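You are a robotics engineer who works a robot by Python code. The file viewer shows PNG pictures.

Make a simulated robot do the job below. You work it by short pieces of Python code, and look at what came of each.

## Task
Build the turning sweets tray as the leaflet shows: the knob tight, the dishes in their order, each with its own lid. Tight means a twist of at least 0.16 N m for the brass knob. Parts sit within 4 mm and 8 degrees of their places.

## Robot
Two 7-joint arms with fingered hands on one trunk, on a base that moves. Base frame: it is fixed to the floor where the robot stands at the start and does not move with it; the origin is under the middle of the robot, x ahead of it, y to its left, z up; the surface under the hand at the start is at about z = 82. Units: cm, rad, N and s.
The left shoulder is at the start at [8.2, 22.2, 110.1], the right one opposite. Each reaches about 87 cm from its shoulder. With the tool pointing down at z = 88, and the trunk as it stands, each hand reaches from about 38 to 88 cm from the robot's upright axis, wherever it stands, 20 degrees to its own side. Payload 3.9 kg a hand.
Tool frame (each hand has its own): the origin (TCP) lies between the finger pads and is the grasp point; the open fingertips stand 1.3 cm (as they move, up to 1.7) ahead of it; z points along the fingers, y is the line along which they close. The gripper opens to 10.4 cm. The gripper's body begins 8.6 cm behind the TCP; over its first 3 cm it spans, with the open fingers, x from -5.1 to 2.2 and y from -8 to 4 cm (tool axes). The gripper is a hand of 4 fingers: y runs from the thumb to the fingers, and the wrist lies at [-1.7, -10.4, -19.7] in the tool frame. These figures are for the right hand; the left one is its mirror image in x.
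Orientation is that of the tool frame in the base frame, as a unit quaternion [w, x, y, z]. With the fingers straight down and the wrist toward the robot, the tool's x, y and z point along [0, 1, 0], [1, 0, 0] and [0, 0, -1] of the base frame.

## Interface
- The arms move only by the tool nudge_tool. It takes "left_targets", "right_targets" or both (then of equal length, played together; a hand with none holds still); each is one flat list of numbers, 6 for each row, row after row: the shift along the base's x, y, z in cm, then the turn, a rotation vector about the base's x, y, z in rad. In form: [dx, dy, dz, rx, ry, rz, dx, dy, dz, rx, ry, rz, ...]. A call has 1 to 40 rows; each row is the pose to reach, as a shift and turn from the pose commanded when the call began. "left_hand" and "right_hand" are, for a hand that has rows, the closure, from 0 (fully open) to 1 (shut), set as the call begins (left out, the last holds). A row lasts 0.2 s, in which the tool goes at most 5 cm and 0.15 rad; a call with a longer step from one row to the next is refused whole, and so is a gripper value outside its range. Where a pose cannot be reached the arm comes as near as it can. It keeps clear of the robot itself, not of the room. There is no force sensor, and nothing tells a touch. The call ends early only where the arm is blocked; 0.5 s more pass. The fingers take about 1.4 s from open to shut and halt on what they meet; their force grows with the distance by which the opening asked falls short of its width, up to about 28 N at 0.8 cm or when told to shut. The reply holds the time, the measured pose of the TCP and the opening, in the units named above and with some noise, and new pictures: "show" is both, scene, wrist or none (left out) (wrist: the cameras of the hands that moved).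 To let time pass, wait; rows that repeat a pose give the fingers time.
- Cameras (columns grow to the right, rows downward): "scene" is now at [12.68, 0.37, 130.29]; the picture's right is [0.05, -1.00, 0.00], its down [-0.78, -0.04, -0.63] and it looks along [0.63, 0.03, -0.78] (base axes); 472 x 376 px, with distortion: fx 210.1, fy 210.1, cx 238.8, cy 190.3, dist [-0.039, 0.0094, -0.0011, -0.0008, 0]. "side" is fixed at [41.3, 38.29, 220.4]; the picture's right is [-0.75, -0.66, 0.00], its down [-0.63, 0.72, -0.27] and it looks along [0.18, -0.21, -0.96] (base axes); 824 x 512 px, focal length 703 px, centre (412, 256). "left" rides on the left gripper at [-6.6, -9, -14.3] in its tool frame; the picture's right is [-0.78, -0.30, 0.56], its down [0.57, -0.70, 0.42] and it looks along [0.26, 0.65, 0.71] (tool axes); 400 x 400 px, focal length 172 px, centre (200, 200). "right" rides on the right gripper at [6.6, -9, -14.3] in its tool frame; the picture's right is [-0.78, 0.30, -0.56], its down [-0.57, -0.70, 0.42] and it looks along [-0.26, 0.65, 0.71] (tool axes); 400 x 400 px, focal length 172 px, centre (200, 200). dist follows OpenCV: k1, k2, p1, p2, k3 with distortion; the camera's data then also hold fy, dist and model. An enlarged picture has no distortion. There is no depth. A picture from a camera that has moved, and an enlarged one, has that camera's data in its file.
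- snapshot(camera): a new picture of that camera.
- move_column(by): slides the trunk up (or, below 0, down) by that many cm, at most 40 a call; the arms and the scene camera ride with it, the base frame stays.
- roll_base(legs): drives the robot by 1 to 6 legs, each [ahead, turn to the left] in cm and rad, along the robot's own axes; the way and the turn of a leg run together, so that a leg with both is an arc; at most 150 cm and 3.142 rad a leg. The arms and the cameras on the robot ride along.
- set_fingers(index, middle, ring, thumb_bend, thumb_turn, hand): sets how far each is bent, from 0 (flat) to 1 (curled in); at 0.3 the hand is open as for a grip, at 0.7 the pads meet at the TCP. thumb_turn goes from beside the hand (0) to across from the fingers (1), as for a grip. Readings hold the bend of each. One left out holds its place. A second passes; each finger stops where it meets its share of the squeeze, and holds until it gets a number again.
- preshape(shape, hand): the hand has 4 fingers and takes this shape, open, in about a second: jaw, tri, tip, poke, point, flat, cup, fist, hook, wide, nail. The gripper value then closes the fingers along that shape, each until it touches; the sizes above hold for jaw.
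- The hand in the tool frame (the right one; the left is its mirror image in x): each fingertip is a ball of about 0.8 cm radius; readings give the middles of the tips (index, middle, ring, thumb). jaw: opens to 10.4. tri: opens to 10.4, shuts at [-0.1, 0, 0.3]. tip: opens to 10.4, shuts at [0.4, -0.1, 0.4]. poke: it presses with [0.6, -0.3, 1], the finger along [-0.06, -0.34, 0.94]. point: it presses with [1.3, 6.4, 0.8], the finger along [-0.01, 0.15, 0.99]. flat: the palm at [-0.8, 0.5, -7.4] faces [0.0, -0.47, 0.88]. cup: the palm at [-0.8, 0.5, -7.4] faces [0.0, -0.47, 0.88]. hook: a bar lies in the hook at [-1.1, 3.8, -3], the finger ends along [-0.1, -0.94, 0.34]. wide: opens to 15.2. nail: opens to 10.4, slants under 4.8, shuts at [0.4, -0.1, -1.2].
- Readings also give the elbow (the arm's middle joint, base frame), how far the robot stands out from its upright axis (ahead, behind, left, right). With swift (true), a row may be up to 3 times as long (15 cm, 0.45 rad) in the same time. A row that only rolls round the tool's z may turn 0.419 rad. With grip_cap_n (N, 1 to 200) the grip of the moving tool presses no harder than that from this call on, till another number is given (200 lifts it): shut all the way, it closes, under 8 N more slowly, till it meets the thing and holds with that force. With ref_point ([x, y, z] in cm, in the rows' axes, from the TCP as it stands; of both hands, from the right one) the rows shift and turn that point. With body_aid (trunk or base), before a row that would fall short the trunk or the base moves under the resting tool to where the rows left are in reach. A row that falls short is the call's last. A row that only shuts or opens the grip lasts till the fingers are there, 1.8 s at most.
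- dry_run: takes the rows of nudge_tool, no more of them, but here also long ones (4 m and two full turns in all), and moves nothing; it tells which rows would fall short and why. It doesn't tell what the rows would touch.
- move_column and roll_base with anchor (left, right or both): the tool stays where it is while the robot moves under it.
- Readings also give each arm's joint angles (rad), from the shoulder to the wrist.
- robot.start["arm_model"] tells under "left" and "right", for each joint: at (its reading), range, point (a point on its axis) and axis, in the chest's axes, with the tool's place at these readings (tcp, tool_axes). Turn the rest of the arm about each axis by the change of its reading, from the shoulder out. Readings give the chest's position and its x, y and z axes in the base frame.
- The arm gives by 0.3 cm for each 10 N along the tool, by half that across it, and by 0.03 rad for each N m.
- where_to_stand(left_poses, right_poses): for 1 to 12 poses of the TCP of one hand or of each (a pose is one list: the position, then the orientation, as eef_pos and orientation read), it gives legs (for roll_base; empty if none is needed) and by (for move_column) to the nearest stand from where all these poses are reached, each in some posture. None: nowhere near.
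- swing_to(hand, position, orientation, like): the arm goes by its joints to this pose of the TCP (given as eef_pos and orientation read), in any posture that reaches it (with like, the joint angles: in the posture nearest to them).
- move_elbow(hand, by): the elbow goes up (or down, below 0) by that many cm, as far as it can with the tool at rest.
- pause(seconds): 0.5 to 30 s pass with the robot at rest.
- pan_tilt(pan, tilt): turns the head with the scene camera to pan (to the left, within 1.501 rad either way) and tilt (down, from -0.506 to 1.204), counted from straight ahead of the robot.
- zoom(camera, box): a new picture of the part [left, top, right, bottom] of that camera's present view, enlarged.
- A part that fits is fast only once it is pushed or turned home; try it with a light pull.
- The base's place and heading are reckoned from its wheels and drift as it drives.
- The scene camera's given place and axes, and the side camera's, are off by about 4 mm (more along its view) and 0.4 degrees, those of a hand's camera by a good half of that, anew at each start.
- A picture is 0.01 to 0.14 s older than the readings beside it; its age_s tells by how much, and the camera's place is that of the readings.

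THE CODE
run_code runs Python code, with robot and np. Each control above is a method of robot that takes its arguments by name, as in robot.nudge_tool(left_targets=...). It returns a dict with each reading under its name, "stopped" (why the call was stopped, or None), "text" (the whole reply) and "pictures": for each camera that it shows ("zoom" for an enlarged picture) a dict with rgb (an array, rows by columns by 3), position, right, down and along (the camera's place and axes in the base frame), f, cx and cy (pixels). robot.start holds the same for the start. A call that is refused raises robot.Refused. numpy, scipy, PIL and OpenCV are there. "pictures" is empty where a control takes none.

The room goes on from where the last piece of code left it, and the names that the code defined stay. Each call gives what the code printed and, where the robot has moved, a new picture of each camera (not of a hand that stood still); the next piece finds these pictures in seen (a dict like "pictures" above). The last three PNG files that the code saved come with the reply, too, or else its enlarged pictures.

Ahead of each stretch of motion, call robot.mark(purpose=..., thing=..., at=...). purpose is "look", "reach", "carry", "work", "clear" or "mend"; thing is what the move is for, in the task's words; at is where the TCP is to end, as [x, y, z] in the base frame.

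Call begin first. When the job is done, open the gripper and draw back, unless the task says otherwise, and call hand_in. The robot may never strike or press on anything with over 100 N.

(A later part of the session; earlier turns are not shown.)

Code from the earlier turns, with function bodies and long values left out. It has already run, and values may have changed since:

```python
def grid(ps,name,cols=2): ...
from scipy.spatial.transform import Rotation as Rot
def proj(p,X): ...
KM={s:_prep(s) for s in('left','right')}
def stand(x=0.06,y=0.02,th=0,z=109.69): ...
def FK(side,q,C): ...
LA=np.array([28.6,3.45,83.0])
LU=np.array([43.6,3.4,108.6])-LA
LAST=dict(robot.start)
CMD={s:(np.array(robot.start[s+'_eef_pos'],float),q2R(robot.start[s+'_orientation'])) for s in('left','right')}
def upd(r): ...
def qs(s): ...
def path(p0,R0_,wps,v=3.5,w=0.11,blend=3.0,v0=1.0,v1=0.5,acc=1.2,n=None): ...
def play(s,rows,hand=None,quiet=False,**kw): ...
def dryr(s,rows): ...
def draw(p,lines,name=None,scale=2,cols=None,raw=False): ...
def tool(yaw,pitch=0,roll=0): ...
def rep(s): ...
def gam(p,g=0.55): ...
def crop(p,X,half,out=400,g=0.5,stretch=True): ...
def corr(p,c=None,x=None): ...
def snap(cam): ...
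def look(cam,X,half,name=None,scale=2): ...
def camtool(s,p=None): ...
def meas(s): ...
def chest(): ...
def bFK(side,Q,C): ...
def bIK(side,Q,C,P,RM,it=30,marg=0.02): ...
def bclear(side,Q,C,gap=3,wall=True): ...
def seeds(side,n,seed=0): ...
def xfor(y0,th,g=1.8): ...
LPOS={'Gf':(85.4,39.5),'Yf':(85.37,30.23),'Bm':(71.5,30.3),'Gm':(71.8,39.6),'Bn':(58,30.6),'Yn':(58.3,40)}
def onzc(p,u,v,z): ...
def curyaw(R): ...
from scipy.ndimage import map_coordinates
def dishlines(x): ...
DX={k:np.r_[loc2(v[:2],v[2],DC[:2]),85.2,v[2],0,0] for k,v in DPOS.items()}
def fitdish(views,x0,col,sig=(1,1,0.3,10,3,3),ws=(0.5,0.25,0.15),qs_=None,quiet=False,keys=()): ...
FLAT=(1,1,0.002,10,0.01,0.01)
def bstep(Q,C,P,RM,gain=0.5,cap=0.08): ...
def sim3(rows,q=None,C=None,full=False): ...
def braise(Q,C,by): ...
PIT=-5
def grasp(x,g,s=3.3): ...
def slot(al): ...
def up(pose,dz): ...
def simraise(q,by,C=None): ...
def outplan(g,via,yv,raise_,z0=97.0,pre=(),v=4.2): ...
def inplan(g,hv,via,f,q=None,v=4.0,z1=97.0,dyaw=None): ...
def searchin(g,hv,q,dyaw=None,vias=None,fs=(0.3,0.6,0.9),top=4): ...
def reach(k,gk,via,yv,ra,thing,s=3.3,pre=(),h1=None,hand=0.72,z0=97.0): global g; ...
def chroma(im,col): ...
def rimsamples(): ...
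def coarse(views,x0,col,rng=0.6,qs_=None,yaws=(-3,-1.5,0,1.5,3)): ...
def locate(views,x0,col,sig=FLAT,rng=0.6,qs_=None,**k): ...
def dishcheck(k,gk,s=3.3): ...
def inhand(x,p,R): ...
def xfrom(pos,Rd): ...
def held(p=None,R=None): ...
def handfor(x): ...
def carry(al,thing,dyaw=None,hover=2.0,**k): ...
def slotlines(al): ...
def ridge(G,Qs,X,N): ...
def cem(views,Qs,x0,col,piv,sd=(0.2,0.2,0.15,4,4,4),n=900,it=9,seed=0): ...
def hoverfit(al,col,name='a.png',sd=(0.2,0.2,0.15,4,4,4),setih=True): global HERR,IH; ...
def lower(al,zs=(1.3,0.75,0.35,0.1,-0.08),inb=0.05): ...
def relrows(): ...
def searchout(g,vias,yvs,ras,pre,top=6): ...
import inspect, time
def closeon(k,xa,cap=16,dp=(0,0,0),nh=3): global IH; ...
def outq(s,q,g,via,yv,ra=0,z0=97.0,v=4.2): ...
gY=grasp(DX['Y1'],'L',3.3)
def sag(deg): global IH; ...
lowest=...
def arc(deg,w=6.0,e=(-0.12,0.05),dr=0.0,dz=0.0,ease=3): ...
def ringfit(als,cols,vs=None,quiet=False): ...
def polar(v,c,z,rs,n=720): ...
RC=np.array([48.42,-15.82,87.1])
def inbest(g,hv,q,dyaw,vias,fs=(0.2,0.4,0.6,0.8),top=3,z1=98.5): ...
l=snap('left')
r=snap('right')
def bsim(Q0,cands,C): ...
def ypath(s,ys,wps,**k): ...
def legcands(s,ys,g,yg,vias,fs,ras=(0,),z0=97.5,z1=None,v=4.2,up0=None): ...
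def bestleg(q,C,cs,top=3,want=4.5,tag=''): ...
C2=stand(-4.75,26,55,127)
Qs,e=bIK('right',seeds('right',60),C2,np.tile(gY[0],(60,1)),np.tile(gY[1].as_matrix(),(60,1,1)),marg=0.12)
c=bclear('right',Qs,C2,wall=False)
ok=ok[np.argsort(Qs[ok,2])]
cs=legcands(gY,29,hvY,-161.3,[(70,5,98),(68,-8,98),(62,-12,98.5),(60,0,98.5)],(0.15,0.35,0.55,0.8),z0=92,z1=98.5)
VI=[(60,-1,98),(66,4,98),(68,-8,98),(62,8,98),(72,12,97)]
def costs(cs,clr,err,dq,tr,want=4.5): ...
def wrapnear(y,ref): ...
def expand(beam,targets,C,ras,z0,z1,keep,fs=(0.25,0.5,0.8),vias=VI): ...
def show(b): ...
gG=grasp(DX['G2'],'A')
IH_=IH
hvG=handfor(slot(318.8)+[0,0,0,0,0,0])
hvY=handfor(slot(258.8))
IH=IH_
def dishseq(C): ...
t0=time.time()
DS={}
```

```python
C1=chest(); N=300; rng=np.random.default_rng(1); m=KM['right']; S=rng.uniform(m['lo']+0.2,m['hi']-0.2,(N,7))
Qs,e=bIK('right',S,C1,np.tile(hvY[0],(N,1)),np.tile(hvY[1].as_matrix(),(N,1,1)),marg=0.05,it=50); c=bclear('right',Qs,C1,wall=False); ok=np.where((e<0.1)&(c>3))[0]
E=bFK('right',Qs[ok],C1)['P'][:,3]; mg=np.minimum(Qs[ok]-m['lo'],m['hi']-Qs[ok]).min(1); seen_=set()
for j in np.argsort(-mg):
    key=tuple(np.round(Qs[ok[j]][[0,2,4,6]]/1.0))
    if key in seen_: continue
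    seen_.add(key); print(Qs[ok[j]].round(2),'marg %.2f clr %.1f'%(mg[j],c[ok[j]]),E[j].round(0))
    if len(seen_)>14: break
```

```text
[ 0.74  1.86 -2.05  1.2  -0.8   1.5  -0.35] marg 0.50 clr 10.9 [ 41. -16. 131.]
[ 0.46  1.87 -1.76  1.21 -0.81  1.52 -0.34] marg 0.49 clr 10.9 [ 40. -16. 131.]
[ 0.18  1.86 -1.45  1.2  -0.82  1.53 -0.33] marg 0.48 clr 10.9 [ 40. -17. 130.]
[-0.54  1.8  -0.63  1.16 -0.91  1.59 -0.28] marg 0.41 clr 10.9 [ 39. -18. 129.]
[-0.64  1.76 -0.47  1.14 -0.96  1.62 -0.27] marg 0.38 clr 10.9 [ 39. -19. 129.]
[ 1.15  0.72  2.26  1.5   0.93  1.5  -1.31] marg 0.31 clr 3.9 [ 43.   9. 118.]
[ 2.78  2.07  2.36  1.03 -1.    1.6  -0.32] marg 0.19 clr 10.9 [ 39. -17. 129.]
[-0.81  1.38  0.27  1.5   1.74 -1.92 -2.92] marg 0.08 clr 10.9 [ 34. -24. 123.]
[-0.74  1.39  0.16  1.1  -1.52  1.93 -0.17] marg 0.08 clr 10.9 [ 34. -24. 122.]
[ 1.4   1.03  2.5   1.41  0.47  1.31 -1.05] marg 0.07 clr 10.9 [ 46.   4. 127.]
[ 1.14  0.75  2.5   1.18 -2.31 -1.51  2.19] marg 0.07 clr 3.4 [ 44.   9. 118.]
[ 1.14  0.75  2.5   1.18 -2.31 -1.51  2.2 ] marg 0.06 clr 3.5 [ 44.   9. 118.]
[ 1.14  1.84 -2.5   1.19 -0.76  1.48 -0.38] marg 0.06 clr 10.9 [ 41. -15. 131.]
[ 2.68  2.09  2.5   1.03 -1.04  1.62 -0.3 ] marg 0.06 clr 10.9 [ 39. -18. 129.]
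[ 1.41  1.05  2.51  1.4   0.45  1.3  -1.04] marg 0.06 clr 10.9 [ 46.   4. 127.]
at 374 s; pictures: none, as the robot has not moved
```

```python
t0=time.time()
b0=[dict(q=qs('right'),s=up(CMD['right'],0.9),y=curyaw(CMD['right'][1]),cost=0,log=[])]
bA=expand(b0,lambda b:[(gY,29,'Y1 out')],C1,(0,6,12,18),98,90.5,6,fs=(0.5,0.8,0.95),vias=[(62,-6,98),(70,2,97),(76,8,95),(80,14,95)])
for b in bA: print(round(b['cost'],1),b['log'],b['q'].round(2))
bB=expand(bA,lambda b:[(hvY,198.7,'Y1 in'),(hvY,-161.3,'Y1 in')],C1,(0,8),92,98.5,5,fs=(0.05,0.2,0.4,0.6,0.8),vias=[(72,10,97),(68,0,98),(66,-10,98),(60,-6,98.5),(56,-16,98.5)])
for b in bB: show(b); print(b['q'].round(2))
print(time.time()-t0)
```

```text
2.3 [('Y1 out', 29, ((80, 14, 95), 0.8, 12), 29, np.float64(8.6), np.float64(0.01), np.float64(0.29))] [ 1.32  1.09 -2.4   0.89  2.51 -0.06  0.14]
2.3 [('Y1 out', 29, ((80, 14, 95), 0.8, 6), 29, np.float64(5.0), np.float64(0.01), np.float64(0.3))] [ 0.62  1.21 -1.04  0.97  1.11 -0.41  0.66]
2.3 [('Y1 out', 29, ((80, 14, 95), 0.95, 12), 30, np.float64(6.6), np.float64(0.01), np.float64(0.22))] [ 1.01  1.27 -1.87  0.99  1.23 -0.14  1.04]
2.4 [('Y1 out', 29, ((80, 14, 95), 0.95, 18), 30, np.float64(6.2), np.float64(0.08), np.float64(0.22))] [ 1.1   1.24 -2.08  0.98  1.14 -0.05  1.26]
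2.4 [('Y1 out', 29, ((76, 8, 95), 0.95, 12), 32, np.float64(5.9), np.float64(0.01), np.float64(0.22))] [ 0.7   1.24 -1.23  0.98  1.16 -0.35  0.74]
7.4 [('Y1 out', 29, ((70, 2, 97), 0.95, 0), 28, np.float64(1.3), np.float64(0.01), np.float64(0.26))] [ 0.43  0.98 -0.38  0.92  0.85 -0.63  0.37]
cost 4.6
    Y1 out 29 ((80, 14, 95), 0.95, 12) 30 6.6 0.01 0.22
    Y1 in 199 ((68, 0, 98), 0.05, 0) 37 7.8 0.01 0.27
[ 0.21  1.87 -1.49  1.2  -0.82  1.53 -0.33]
cost 4.8
    Y1 out 29 ((80, 14, 95), 0.8, 6) 29 5.0 0.01 0.3
    Y1 in 199 ((72, 10, 97), 0.05, 0) 34 5.9 0.03 0.47
[-0.57  1.79 -0.59  1.15 -0.92  1.6  -0.28]
cost 4.8
    Y1 out 29 ((80, 14, 95), 0.95, 18) 30 6.2 0.08 0.22
    Y1 in 199 ((60, -6, 98.5), 0.4, 0) 32 7.3 0.05 0.48
[ 0.87  1.86 -2.19  1.2  -0.79  1.5  -0.36]
cost 25.9
    Y1 out 29 ((80, 14, 95), 0.95, 18) 30 6.2 0.08 0.22
    Y1 in 199 ((56, -16, 98.5), 0.6, 8) 38 7.3 0.11 0.56
[-0.69  1.73 -0.38  1.13 -1.01  1.65 -0.25]
cost 26.2
    Y1 out 29 ((80, 14, 95), 0.8, 6) 29 5.0 0.01 0.3
    Y1 in 199 ((60, -6, 98.5), 0.6, 0) 32 5.9 1.7 0.37
[-0.86  1.51  0.19  1.49  1.88 -1.81 -2.95]
15.626721858978271
at 374 s; pictures: none, as the robot has not moved
```

```python
t0=time.time()
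bC=expand(bB[:3],lambda b:[(gG,88.4,'G2 out'),(gG,88.4+360,'G2 out')],C1,(0,-10,8),98,92,5,fs=(0.2,0.5,0.8,1.0),vias=[(56,-8,98),(60,-2,98),(64,-3,100),(68,-8,98),(62,6,97)])
for b in bC: show(b); print(b['q'].round(2))
bD=expand(bC[:3],lambda b:[(hvG,b['y']-129.6,'G2 in'),(hvG,b['y']+230.4,'G2 in')],C1,(0,),92,98,3,fs=(0.1,0.3,0.5,0.8),vias=[(60,-1,98),(66,0,98),(68,-8,98),(62,-10,98)])
for b in bD: show(b); print(b['q'].round(2))
print(time.time()-t0)
```

```text
cost 6.0
    Y1 out 29 ((80, 14, 95), 0.95, 12) 30 6.6 0.01 0.22
    Y1 in 199 ((68, 0, 98), 0.05, 0) 37 7.8 0.01 0.27
    G2 out 88 ((56, -8, 98), 0.5, 0) 24 5.3 0.0 0.15
[ 0.39  1.74 -1.34  1.69  0.24  0.38  1.02]
cost 6.3
    Y1 out 29 ((80, 14, 95), 0.95, 18) 30 6.2 0.08 0.22
    Y1 in 199 ((60, -6, 98.5), 0.4, 0) 32 7.3 0.05 0.48
    G2 out 88 ((56, -8, 98), 0.5, 0) 24 5.3 0.0 0.16
[ 0.98  1.75 -1.99  1.74  0.51  0.38  0.78]
cost 6.4
    Y1 out 29 ((80, 14, 95), 0.95, 18) 30 6.2 0.08 0.22
    Y1 in 199 ((60, -6, 98.5), 0.4, 0) 32 7.3 0.05 0.48
    G2 out 88 ((68, -8, 98), 0.5, 0) 24 5.7 0.0 0.3
[ 1.11  1.74 -2.14  1.75  0.58  0.38  0.73]
cost 6.7
    Y1 out 29 ((80, 14, 95), 0.8, 6) 29 5.0 0.01 0.3
    Y1 in 199 ((72, 10, 97), 0.05, 0) 34 5.9 0.03 0.47
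    G2 out 88 ((56, -8, 98), 1.0, 0) 30 4.8 0.02 0.32
[-0.09  1.63 -0.74  1.57 -0.2   0.44  1.36]
cost 6.8
    Y1 out 29 ((80, 14, 95), 0.95, 12) 30 6.6 0.01 0.22
    Y1 in 199 ((68, 0, 98), 0.05, 0) 37 7.8 0.01 0.27
    G2 out 88 ((60, -2, 98), 0.5, -10) 30 5.5 0.0 0.14
[-0.31  1.24 -0.12  1.43 -1.04  0.72  1.85]
cost 8.4
    Y1 out 29 ((80, 14, 95), 0.95, 12) 30 6.6 0.01 0.22
    Y1 in 199 ((68, 0, 98), 0.05, 0) 37 7.8 0.01 0.27
    G2 out 88 ((56, -8, 98), 0.5, 0) 24 5.3 0.0 0.15
    G2 in 319 ((60, -1, 98), 0.3, 0) 40 5.4 0.0 0.16
[ 0.4   2.24 -1.67  1.82 -2.11  0.41 -1.04]
cost 9.1
    Y1 out 29 ((80, 14, 95), 0.95, 18) 30 6.2 0.08 0.22
    Y1 in 199 ((60, -6, 98.5), 0.4, 0) 32 7.3 0.05 0.48
    G2 out 88 ((68, -8, 98), 0.5, 0) 24 5.7 0.0 0.3
    G2 in -41 ((68, -8, 98), 0.8, 0) 27 3.1 0.01 0.4
[ 0.61  2.28 -2.08  2.04  0.29 -0.46  2.74]
cost 29.6
    Y1 out 29 ((80, 14, 95), 0.95, 18) 30 6.2 0.08 0.22
    Y1 in 199 ((60, -6, 98.5), 0.4, 0) 32 7.3 0.05 0.48
    G2 out 88 ((68, -8, 98), 0.5, 0) 24 5.7 0.0 0.3
    G2 in -41 ((68, -8, 98), 0.1, 0) 31 5.4 0.66 0.59
[ 0.47  2.27 -1.98  2.03  0.25 -0.44  2.83]
11.901118278503418
at 374 s; pictures: none, as the robot has not moved
```

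```python
def ribs(als,v=None,z=86.6,rs=np.arange(4,11.2,0.3),rng=4):
    v=v or look('side',RC,14); q=corr(v); im=v['rgb'].astype(float); gold=np.clip(np.minimum(im[...,0]-im[...,2],im[...,1]-im[...,2])-25,0,60); out=[]
    for a0 in als:
        a=a0+np.arange(-rng,rng+.01,0.1); S=np.zeros(len(a))
        for r in rs:
            uv=proj(q,np.c_[RC[0]+r*np.cos(np.radians(a)),RC[1]+r*np.sin(np.radians(a)),0*a+z])-0.5; S+=map_coordinates(gold,[uv[:,1],uv[:,0]],order=1)
        w=np.maximum(S-0.4*S.max(),0); out.append(round(float((a*w).sum()/max(w.sum(),1e-6)),2))
    return out
print(ribs([289,349]))
def runleg(rows,h1=None,hand=None,pre=(),minclr=2.4,**kw):
    """plays a planned leg; at an elbow move the rest is checked anew from the real posture"""
    parts=[[]]
    for r in list(pre)+list(rows):
        if isinstance(r[0],str): parts+= [r,[]]
        else: parts[-1].append(r)
    first=True
    for pt in parts:
        if isinstance(pt,tuple):
            r=upd(robot.move_elbow(hand='right',by=float(pt[1]))); print('after elbow',LAST['right_elbow'],qs('right'),r['stopped']); continue
        while pt:
            a,pt=(pt,[]) if len(pt)<=40 else (pt[:36],pt[36:])
            q,i=sim3(a); t=dryr('right',a); print(len(a),i,q.round(2),t[:40].replace('\n',' '))
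            assert i['clr']>minclr and t.startswith('every'),t
            play('right',a,hand=(h1 if first and h1 is not None else hand),**kw); first=False
pre=[(CMD['right'][0]+[0,0,z],CMD['right'][1]) for z in(0.03,0.25,0.9)]
v=look('side',DX['Y1'][:3],7); DX['Y1']=fitdish([v],DX['Y1'],'Y',sig=FLAT); gY=grasp(DX['Y1'],'L',3.3)
rowsY=legcands(pre[-1],curyaw(pre[-1][1]),gY,curyaw(gY[1]),[(80,14,95)],(0.95,),(12,),z0=98,z1=90.5)[0][-1]
robot.mark(purpose='reach',thing='yellow dish',at=[round(float(a),1) for a in gY[0]])
runleg(rowsY,h1=0.73,hand=0.73,pre=pre)
xa=dishcheck('Y1','L',3.3)
```

```text
[289.16, 0.0]
dish Y [85.1  21.04 85.2  88.93  0.    0.  ] n [62] med 0.017 
24 {'clr': 10.7, 'k': 23, 'what': ('wall', 'fing'), 'err': 0.02, 'dq': 0.22, 'elb': [42.0, -13.0, 119.0]} [ 0.12  1.37 -0.26  1.36  1.15 -0.69  0.37] every row is in reach right fingertips a
right t 381.0 stop None pos [80.   14.2  95.02] err [0.   0.2  0.02] (read [-0.12  0.22 -0.12] ) rot [-4. -2.  0.] w 2.82 
   q [ 0.11  1.34 -0.23  1.36  1.12 -0.7   0.37] elb [41.27, -12.91, 118.12] chest [-6.34, 6.08, 125.25] clr (5.8, 'wall', 'fing')
   tips [[0.88, 2.19, 0.41], [-1.14, 2.15, 0.47], [-2.98, -0.7, -5.42], [-0.04, -2.32, 0.28]] bend [0.59, 0.59, 0.95, 0.59, 1.0]
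after elbow [43.56, -9.33, 130.23] [ 1.07  1.68 -1.71  1.42  1.42 -0.26  0.64] None
8 {'clr': 6.8, 'k': 7, 'what': ('wall', 'fing'), 'err': 0.02, 'dq': 0.1, 'elb': [45.0, -2.0, 121.0]} [ 0.94  1.26 -1.72  0.98  1.23 -0.19  0.96] every row is in reach right fingertips a
right t 385.2 stop None pos [82.15 19.73 84.61] err [-0.01  0.01  0.02] (read [ 0.04  0.   -0.08] ) rot [-2. -1. -0.] w 2.82 
   q [ 0.93  1.26 -1.72  0.98  1.2  -0.18  0.99] elb [45.2, -1.44, 121.59] chest [-6.45, 6.15, 125.16] clr (4.1, 'wall', 'fing')
   tips [[0.88, 2.19, 0.41], [-1.14, 2.15, 0.47], [-2.98, -0.7, -5.42], [-0.04, -2.32, 0.28]] bend [0.59, 0.59, 0.95, 0.59, 1.0]
dish Y [85.05 21.03 85.2  89.07  0.    0.  ] n [29] med 0.012 
wall minus hand (tool axes) [-0.02 -0.05  0.02] yaw 0.1
at 385 s; pictures: scene, right, side, a.png
```

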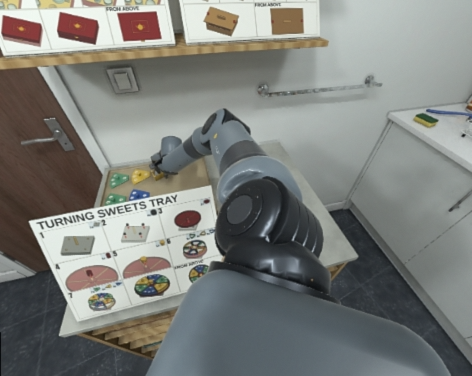

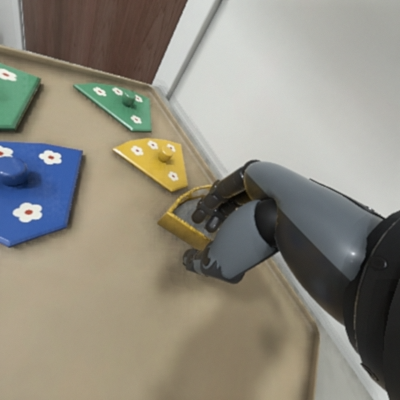

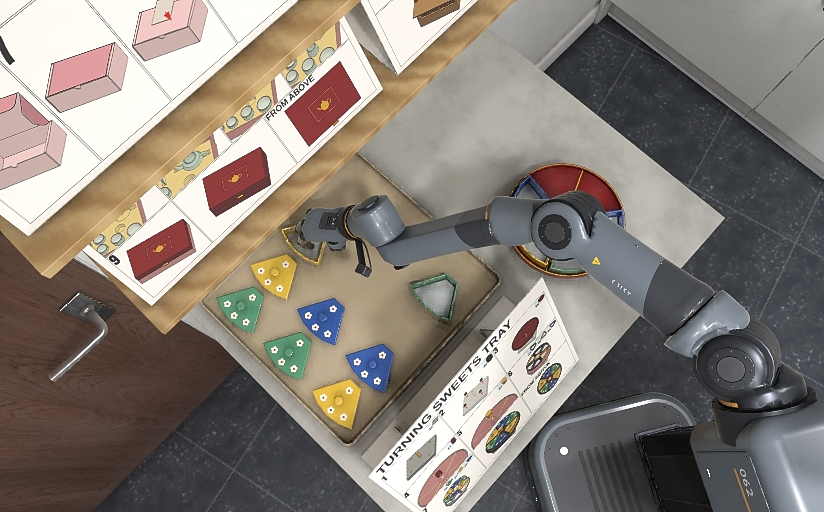

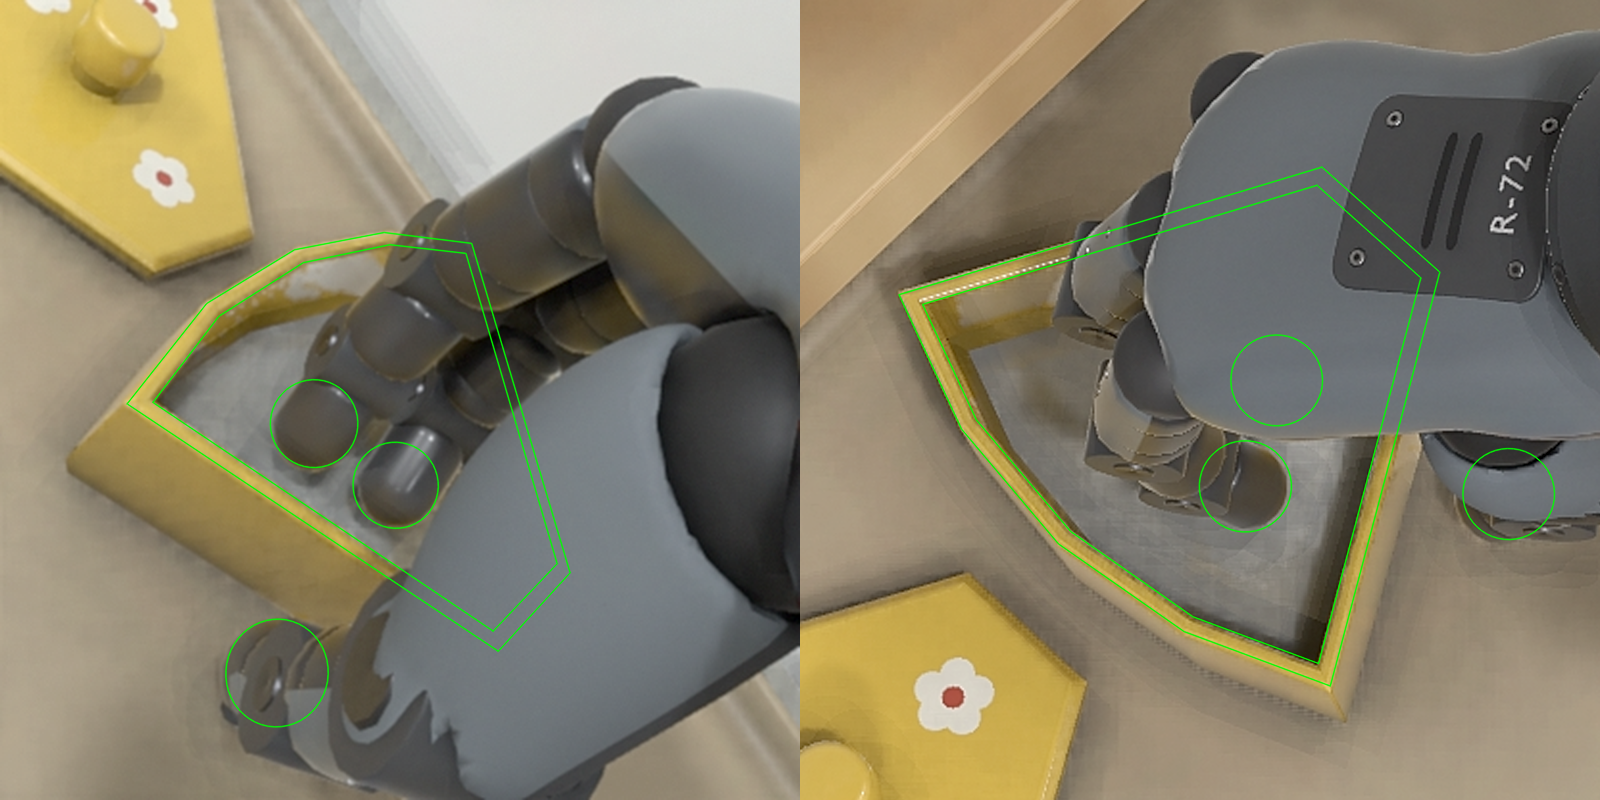

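```python
LV={k:[look('right',np.r_[LPOS[k],83.3],7.0),look('side',np.r_[LPOS[k],83.3],7.0)] for k in ('Yf','Bm','Gf')}
grid([LV[k][i] for i in(0,1) for k in LV],'b.png',3)
v,xb=closeon('Y1',xa,cap=22,nh=2)
RIBA=49.15; sag(8); hv=handfor(slot(259.15)+[0,0,3,0,0,0]); s=CMD['right']
cs=legcands(s,curyaw(s[1]),hv,wrapnear(curyaw(hv[1]),199),[(72,10,97),(68,0,98),(66,-10,98),(60,-6,98.5),(64,-4,98)],(0.05,0.15,0.3,0.45),z0=92,z1=98.5)
res=bestleg(qs('right'),chest(),cs,top=5); rows=res[0][1][-1]; print(lowest(rows)); print(dryr('right',rows)[:300])
```

```text
Traceback (most recent call last):
  File "code20", line 48, in play
    if not quiet: rep(s)
                  ~~~^^^
  File "code28", line 22, in rep
    print(s,'t',LAST['time'],'stop',LAST['stopped'],'pos',p,'err',p-cp,'(read',pm-cp,') rot',np.round((R*cR.inv()).as_rotvec()*1000,0),'w',LAST[s+'_width'],'\n   q',qs(s),'elb',LAST[s+'_elbow'],'chest',LAST['chest position'],'clr',clear(s,qs(s),chest()))
                                                                                                                                                                                                                                       ~~~~~^^^^^^^^^^^^^^^^^
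  File "code59", line 13, in clear
    D={'leaf':d_leaf(X)-r,'prop':np.minimum(d_tri(X,10),d_tri(X,38))-r,'shelf':d_box(Xs,[72.2,-60,131.3],[95,52,200])-r,'wall':91.5-Xs[:,0]-r,'table':np.where(big,d_box(Xs,[25,-41,0],[95,49,85])-r,99)}
              ~~~~~~^^^
  File "code14", line 41, in d_leaf
    d=X-LA; a=np.clip(d@LU/(LU@LU),0,1); b=np.clip(d@LV/(LV@LV),0,1)
                                                   ~^~~
ValueError: matmul: Input operand 1 does not have enough dimensions (has 0, gufunc core with signature (n?,k),(k,m?)->(n?,m?) requires 1)
at 387 s; pictures: scene, right, side
```

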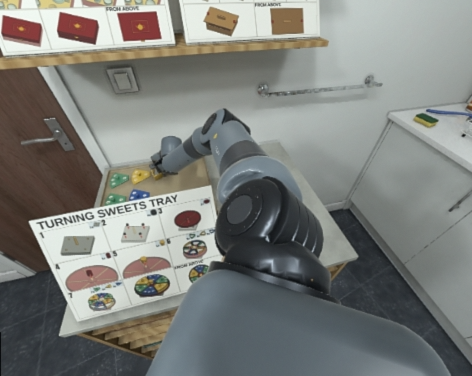

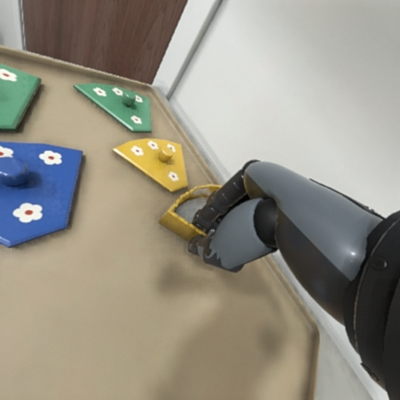

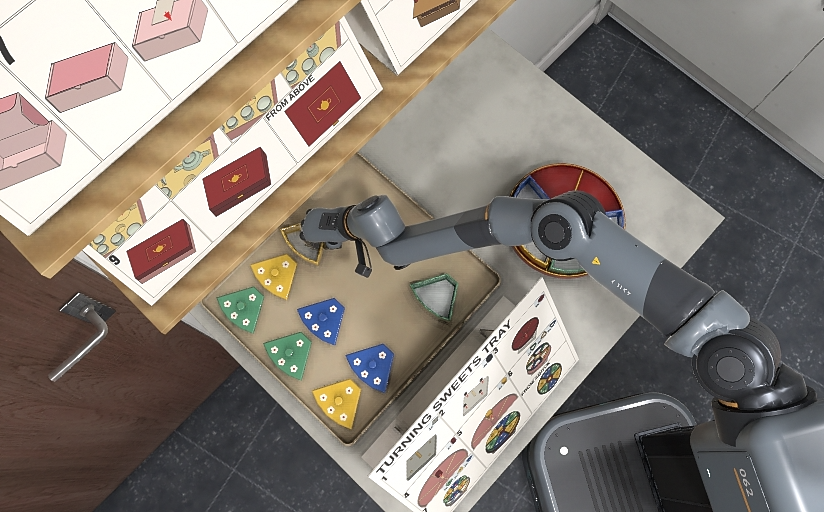

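```python
LIDV=LV
import linecache,re
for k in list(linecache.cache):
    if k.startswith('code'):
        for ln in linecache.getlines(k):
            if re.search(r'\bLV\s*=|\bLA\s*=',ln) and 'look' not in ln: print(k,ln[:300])
print(LA,LU,LAST['right_width'],LAST['right_fingertips'])
```

```text
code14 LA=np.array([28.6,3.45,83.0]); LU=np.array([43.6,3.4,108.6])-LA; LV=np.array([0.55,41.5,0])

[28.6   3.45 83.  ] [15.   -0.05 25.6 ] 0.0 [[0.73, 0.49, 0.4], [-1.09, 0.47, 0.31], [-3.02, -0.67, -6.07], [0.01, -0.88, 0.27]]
at 387 s; pictures: none, as the robot has not moved
```

```python
LV=np.array([0.55,41.5,0]); rep('right')
grid([LIDV[k][i] for i in(0,1) for k in LIDV],'b.png',3)
v=look('right',xa[:3],7.5); xb=locate([v],xa,'Y',rng=0.5); IH=inhand(xb,*camtool('right',v)); print('moved by',xb[:4]-xa[:4],IH[0])
RIBA=49.15; sag(8); hv=handfor(slot(259.15)+[0,0,3,0,0,0]); s=CMD['right']
cs=legcands(s,curyaw(s[1]),hv,wrapnear(curyaw(hv[1]),199),[(72,10,97),(68,0,98),(66,-10,98),(60,-6,98.5),(64,-4,98)],(0.05,0.15,0.3,0.45),z0=92,z1=98.5)
res=bestleg(qs('right'),chest(),cs,top=5); rows=res[0][1][-1]; print(lowest(rows)); print(dryr('right',rows)[:300])
```

```text
right t 387.3 stop None pos [82.14 19.76 84.61] err [-0.01  0.04  0.02] (read [ 0.04  0.02 -0.08] ) rot [-1. -2.  0.] w 0.0 
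   q [ 0.93  1.26 -1.71  0.98  1.2  -0.18  0.99] elb [45.2, -1.44, 121.59] chest [-6.44, 6.13, 125.16] clr (4.1, 'wall', 'fing')
   tips [[0.73, 0.49, 0.4], [-1.09, 0.47, 0.31], [-3.02, -0.67, -6.07], [0.01, -0.88, 0.27]] bend [0.7, 0.71, 1.0, 0.69, 1.0]
dish Y [85.27 21.12 85.2  88.77  0.    0.  ] n [33] med 0.023 
moved by [ 0.22  0.09 -0.   -0.3 ] [-0.32  3.44 -0.29]
 ((60, -6, 98.5), 0.15, 0) n 36 clr 8.0 err 0.01 dq 0.17 cost 2.2 [ 0.33  1.93 -1.58  1.25 -0.83  1.56 -0.34] [ 40. -16. 133.]
 ((68, 0, 98), 0.05, 0) n 36 clr 8.0 err 0.01 dq 0.17 cost 2.2 [ 0.56  1.93 -1.81  1.25 -0.85  1.56 -0.34] [ 40. -16. 133.]
 ((64, -4, 98), 0.05, 0) n 37 clr 8.0 err 0.05 dq 0.31 cost 2.3 [ 0.77  1.93 -2.02  1.24 -0.86  1.56 -0.34] [ 40. -16. 133.]
 ((66, -10, 98), 0.05, 0) n 38 clr 8.0 err 0.07 dq 0.25 cost 2.3 [ 0.65  1.93 -1.9   1.24 -0.85  1.56 -0.34] [ 40. -16. 133.]
 ((60, -6, 98.5), 0.05, 0) n 38 clr 7.5 err 0.04 dq 0.35 cost 2.5 [ 0.64  1.93 -1.89  1.24 -0.85  1.56 -0.34] [ 40. -16. 133.]
[(47.7, 82.4), (47.7, 84.7), (47.2, 87.7), (44.4, 89.4), (40.5, 90.1), (36.7, 90.9), (32.9, 91.7), (28.9, 92.5), (24.8, 93.3), (20.7, 94.0), (16.5, 94.8), (13.7, 95.2), (12.1, 95.2), (10.6, 95.3), (9.2, 95.3), (7.8, 95.4), (6.5, 95.4), (5.3, 95.5), (4.3, 95.6), (3.7, 95.7), (2.8, 95.7), (1.8, 95.8), (0.8, 95.9), (0.5, 96.0), (1.6, 96.1), (2.2, 96.2), (1.3, 96.2), (1.7, 96.3), (0.3, 96.3), (1.6, 96.4), (2.7, 96.3), (3.2, 94.9), (3.3, 92.8), (3.3, 91.1), (3.3, 89.9), (3.3, 89.3)]
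every row is in reach
right fingertips at the last pose, as now bent (base frame): [[49.7, -23.2, 91.0], [49.1, -21.5, 91.1], [51.0, -18.9, 97.1], [50.8, -22.1, 90.9]]
at 387 s; pictures: scene, side
```

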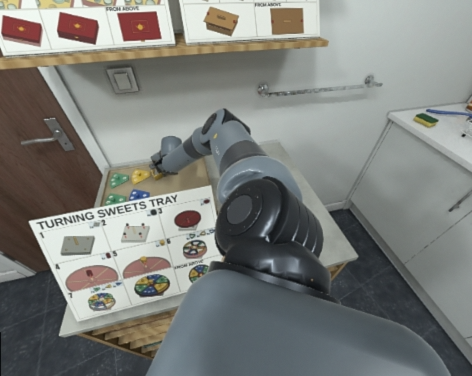

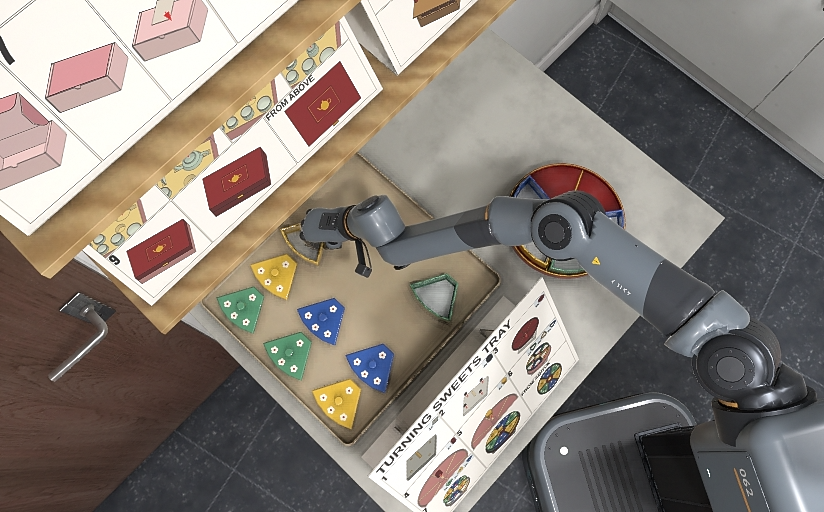

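```python
robot.mark(purpose='carry',thing='yellow dish',at=[round(float(a),1) for a in hv[0]-[0,0,3]])
runleg(rows)
x=hoverfit(259.15,'Y',sd=(0.2,0.2,0.15,4,4,4))
```

```text
36 {'clr': 8.0, 'k': 0, 'what': ('wall', 'fing'), 'err': 0.03, 'dq': 0.17, 'elb': [40.0, -16.0, 133.0]} [ 0.33  1.93 -1.59  1.25 -0.83  1.56 -0.34] every row is in reach right fingertips a
right t 394.9 stop None pos [ 50.09 -22.72  91.28] err [-0.22 -0.07 -0.06] (read [ 0.02  0.11 -0.22] ) rot [ 5.  2. -2.] w 0.0 
   q [ 0.13  1.94 -1.39  1.25 -0.82  1.56 -0.35] elb [39.4, -16.27, 132.6] chest [-6.35, 6.17, 124.88] clr (16.0, 'shelf', 'fore')
   tips [[0.73, 0.49, 0.4], [-1.09, 0.47, 0.31], [-2.96, -0.43, -6.44], [0.03, -0.69, 0.21]] bend [0.7, 0.71, 1.0, 0.69, 1.0]
coarse [  46.93  -23.4    91.92 -104.16    0.81    2.6 ] 94.5
dish Y [  47.06  -23.37   91.96 -103.17   -0.61    1.67] n [23, 40] med 0.016 
predicted [  46.9   -23.56   91.75 -101.      0.28    0.08] slot [ 46.95 -23.48  88.92 259.15   0.     0.  ] hand vs cmd [-0.05 -0.08 -0.17]
at 395 s; pictures: scene, right, side, a.png
```

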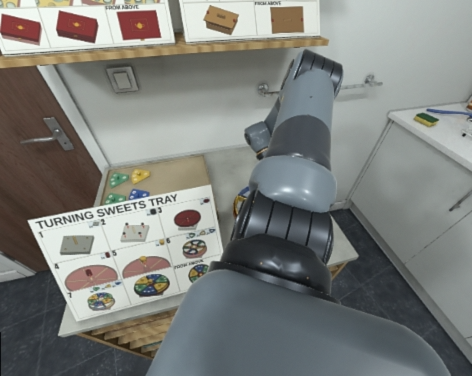

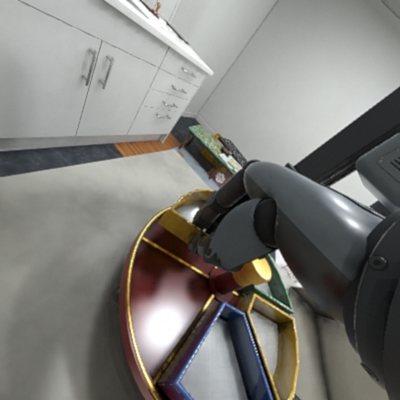

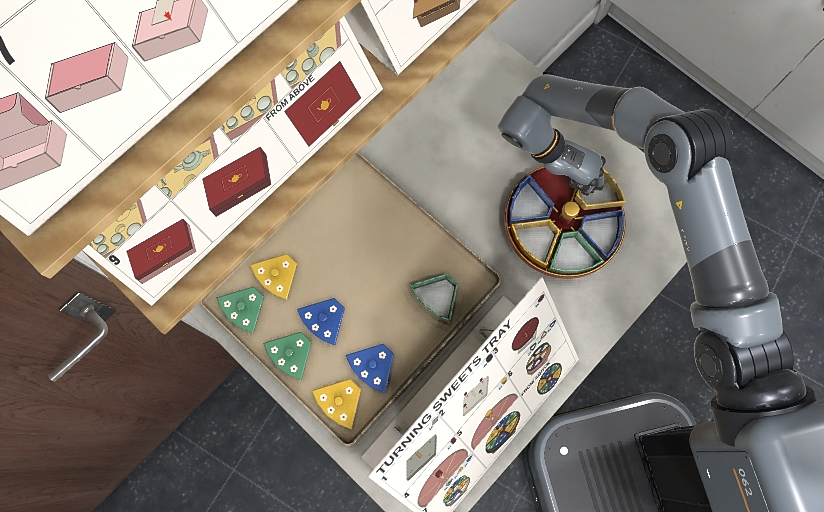

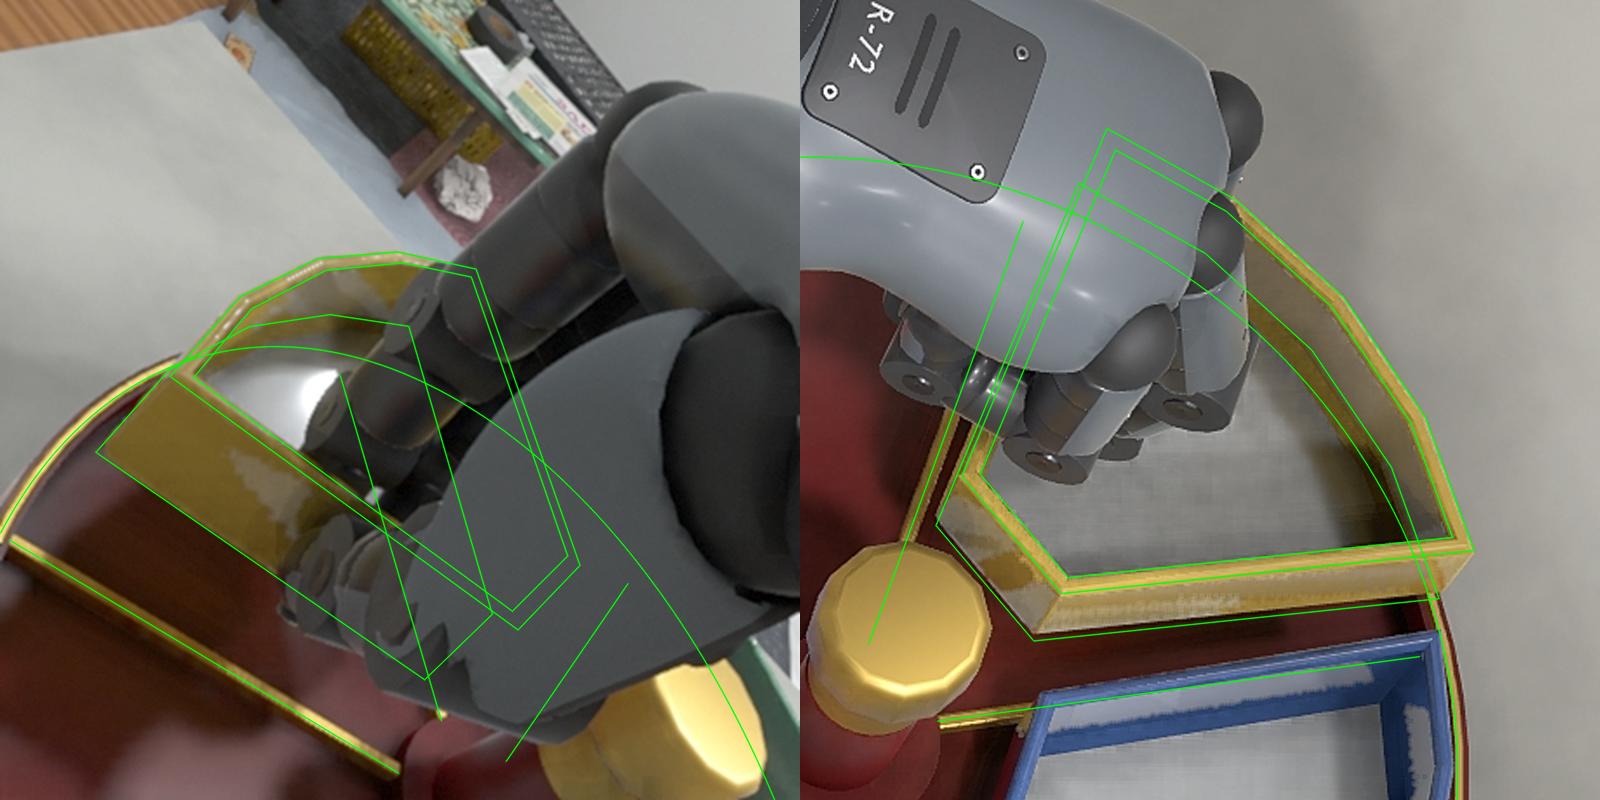

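```python
lower(259.15,zs=(1.6,1.0,0.55,0.25,0.05,-0.05),inb=0.02)
x=hoverfit(259.15,'Y',sd=(0.15,0.15,0.1,2,2,2),setih=False)
ringfit([19.15,79.15,139.15,199.15],'BYGB')
v=look('side',DX['G2'][:3],7); DX['G2']=fitdish([v],DX['G2'],'G',sig=FLAT); gG=grasp(DX['G2'],'A')
IH_=IH; IH=inhand(DX['G2'],*gG); sag(-6); hvG=handfor(slot(319.15)); IH=IH_
b0=[dict(q=qs('right'),s=up(CMD['right'],0.9),y=wrapnear(curyaw(CMD['right'][1]),199),cost=0,log=[])]; C1=chest()
bC=expand(b0,lambda b:[(gG,88.4,'G2 out')],C1,(0,-10,8),98,92,5,fs=(0.2,0.35,0.5,0.8,1.0),vias=[(54,-10,98),(56,-8,98),(60,-2,98),(64,-3,100),(68,-8,98),(62,6,97)])
bD=expand(bC[:4],lambda b:[(hvG,b['y']-129.3,'G2 in'),(hvG,b['y']+230.7,'G2 in')],C1,(0,),92,98,4,fs=(0.1,0.3,0.5,0.7,0.9),vias=[(60,-1,98),(66,0,98),(68,-8,98),(62,-10,98),(66,-16,98)])
for b in bD: show(b); print(b['q'].round(2))
```

```text
right t 396.5 stop None pos [ 50.1  -22.64  88.47] err [-0.1  -0.04  0.12] (read [-0.08  0.07  0.01] ) rot [-0.  1. -3.] w 0.0 
   q [ 0.12  1.89 -1.39  1.25 -0.84  1.48 -0.34] elb [39.4, -16.36, 131.42] chest [-6.35, 6.18, 124.88] clr (14.4, 'table', 'cam')
   tips [[0.73, 0.49, 0.4], [-1.09, 0.47, 0.31], [-2.96, -0.43, -6.44], [0.03, -0.69, 0.21]] bend [0.7, 0.71, 1.0, 0.69, 1.0]
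coarse [  46.81  -23.44   89.08 -102.18    0.66    1.06] 97.5
dish Y [  46.93  -23.38   89.16 -100.62   -0.23   -0.21] n [24, 41] med 0.013 
predicted [  46.91  -23.49   88.96 -101.     -0.01    0.05] slot [ 46.95 -23.48  88.92 259.15   0.     0.  ] hand vs cmd [-0.04 -0.04  0.09]
B at 18.48 r 7.69 heading 18.69
Y at 80.66 r 7.62 heading 81.01
G at 139.36 r 7.86 heading 138.95
B at 199.14 r 7.77 heading 201.25
dish G [57.78 12.47 85.2  88.53 -0.   -0.  ] n [64] med 0.024 
cost 3.8
    G2 out 88 ((54, -10, 98), 0.5, 0) 24 5.3 0.01 0.15
    G2 in 319 ((60, -1, 98), 0.3, 0) 40 5.5 0.0 0.16
[ 0.38  2.24 -1.64  1.83 -2.18  0.43 -0.97]
cost 13.8
    G2 out 88 ((54, -10, 98), 0.5, 0) 24 5.3 0.01 0.15
    G2 in -41 ((66, 0, 98), 0.9, 0) 30 0.3 0.06 0.85
[ 0.65  2.28 -2.12  2.04  0.26 -0.49  2.75]
cost 26.9
    G2 out 88 ((60, -2, 98), 0.35, 0) 24 5.6 0.0 0.16
    G2 in -41 ((62, -10, 98), 0.3, 0) 27 4.5 3.62 0.32
[-1.13  2.55 -0.61  1.96  2.84  0.34  0.97]
cost 32.9
    G2 out 88 ((62, 6, 97), 0.5, -10) 30 5.7 0.0 0.16
    G2 in -41 ((62, -10, 98), 0.5, 0) 26 3.2 8.28 0.26
[-0.1   0.19  1.71  1.77 -2.84  1.43  2.98]
at 397 s; pictures: scene, right, side, a.png
```

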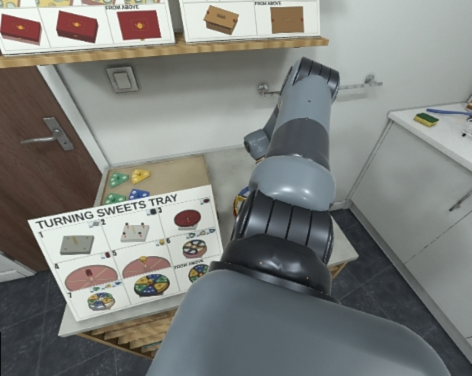

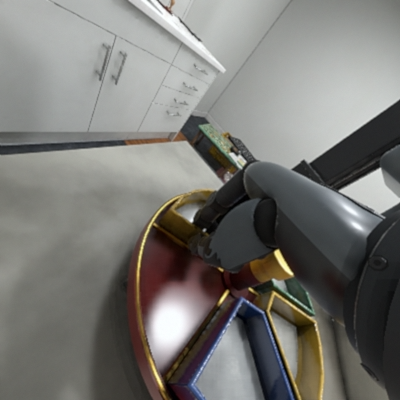

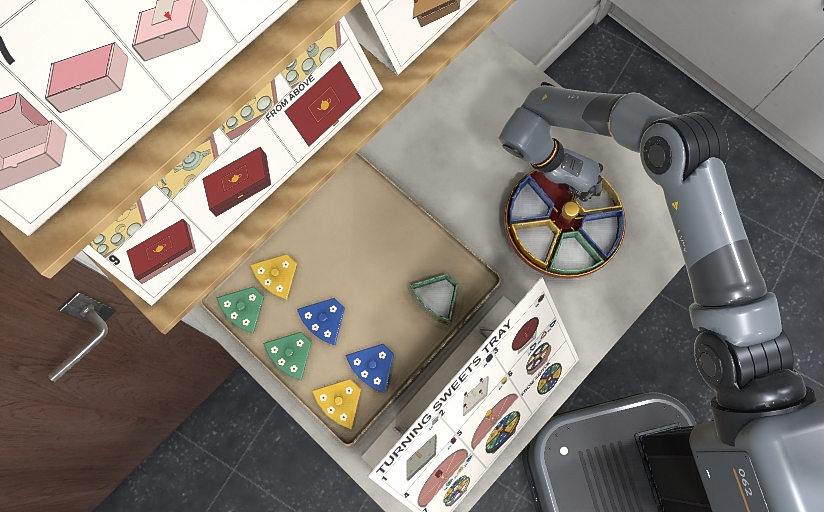

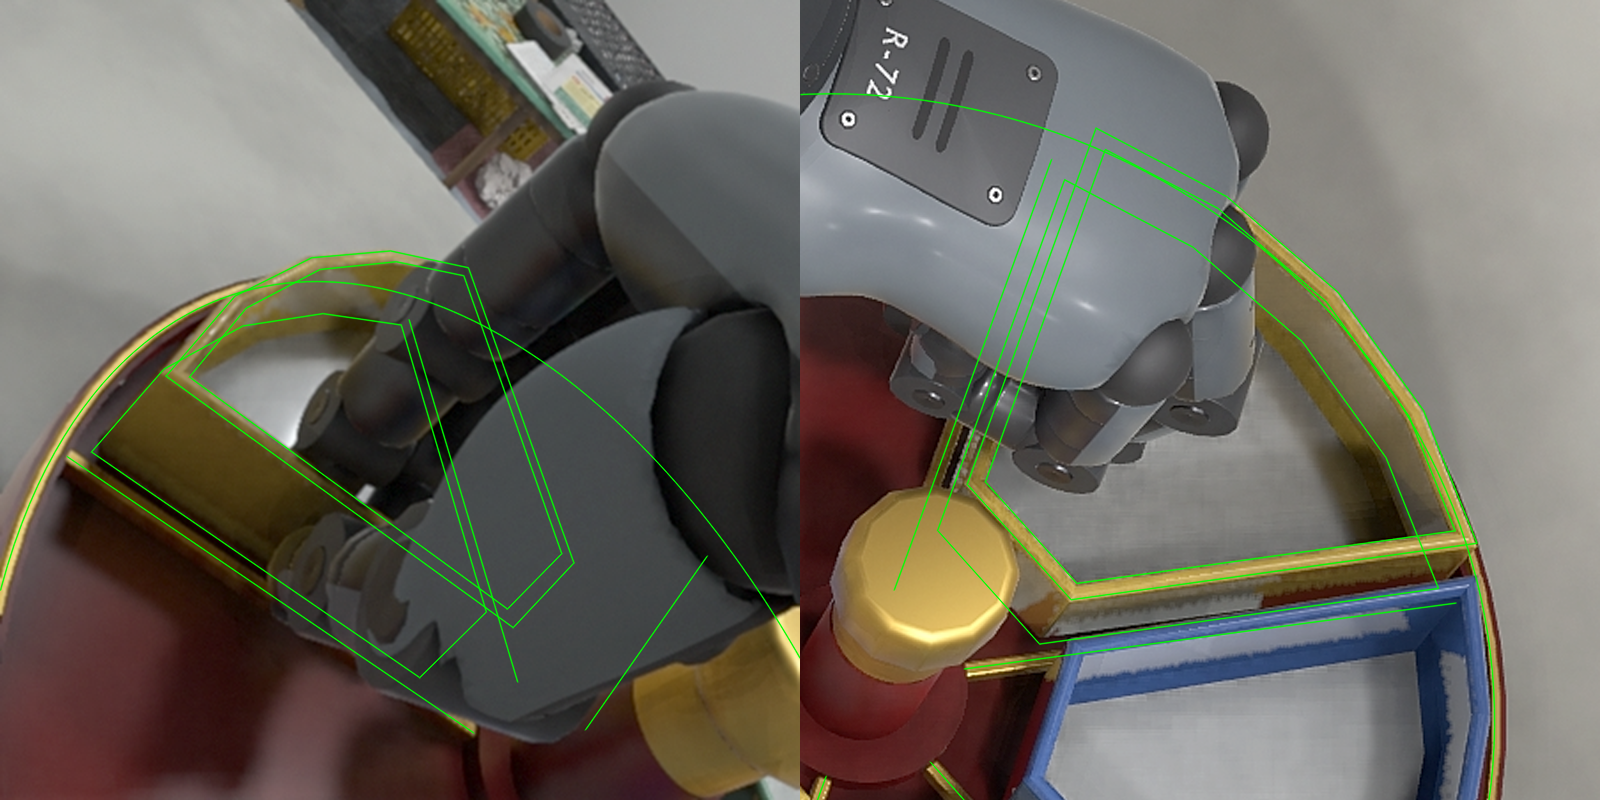

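```python
p,R=CMD['right']; pre=[(p+[0,0,z],R) for z in(-0.08,0.05,0.9)]
rows=legcands(pre[-1],wrapnear(curyaw(R),199),gG,curyaw(gG[1]),[(54,-10,98)],(0.5,),z0=98,z1=92)[0][-1]
robot.mark(purpose='reach',thing='green dish',at=[round(float(a),1) for a in gG[0]])
runleg(rows,hand=0.73,pre=pre)
xa=dishcheck('G2','A')
vs=look('side',RC,14); ringfit([19.15,79.15,139.15,199.15,259.15],'BYGBY',vs)
draw(crop(vs,RC,13,1000,.8,False),[dishlines(slot(19.15+60*k))[0] for k in range(6)],'b.png',scale=1);
```

```text
27 {'clr': 5.3, 'k': 21, 'what': ('leaf', 'cam'), 'err': 0.02, 'dq': 0.15, 'elb': [42.0, -15.0, 127.0]} [ 0.3   1.73 -1.24  1.67  0.19  0.39  1.05] every row is in reach right fingertips a
right t 403.3 stop None pos [57.55 15.93 84.94] err [-0.17 -0.04  0.15] (read [-0.19 -0.07  0.17] ) rot [-0.  4.  2.] w 2.66 
   q [ 0.32  1.73 -1.26  1.67  0.19  0.39  1.05] elb [41.53, -14.3, 127.55] chest [-6.42, 6.15, 125.15] clr (6.4, 'prop', 'cam')
   tips [[0.84, 2.17, 0.4], [-1.06, 2.19, 0.4], [-3.03, -0.67, -5.35], [-0.03, -2.22, 0.28]] bend [0.59, 0.59, 0.95, 0.6, 1.0]
dish G [57.78 12.45 85.2  87.97  0.   -0.  ] n [48] med 0.03 
wall minus hand (tool axes) [-0.21  0.01  0.15] yaw -0.7
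B at 18.45 r 7.85 heading 16.72
Y at 80.88 r 7.6 heading 79.66
G at 139.43 r 7.87 heading 138.73
B at 199.16 r 7.77 heading 201.33
Y at 259.51 r 7.76 heading 260.77
at 403 s; pictures: scene, right, side, a.png, b.png
```

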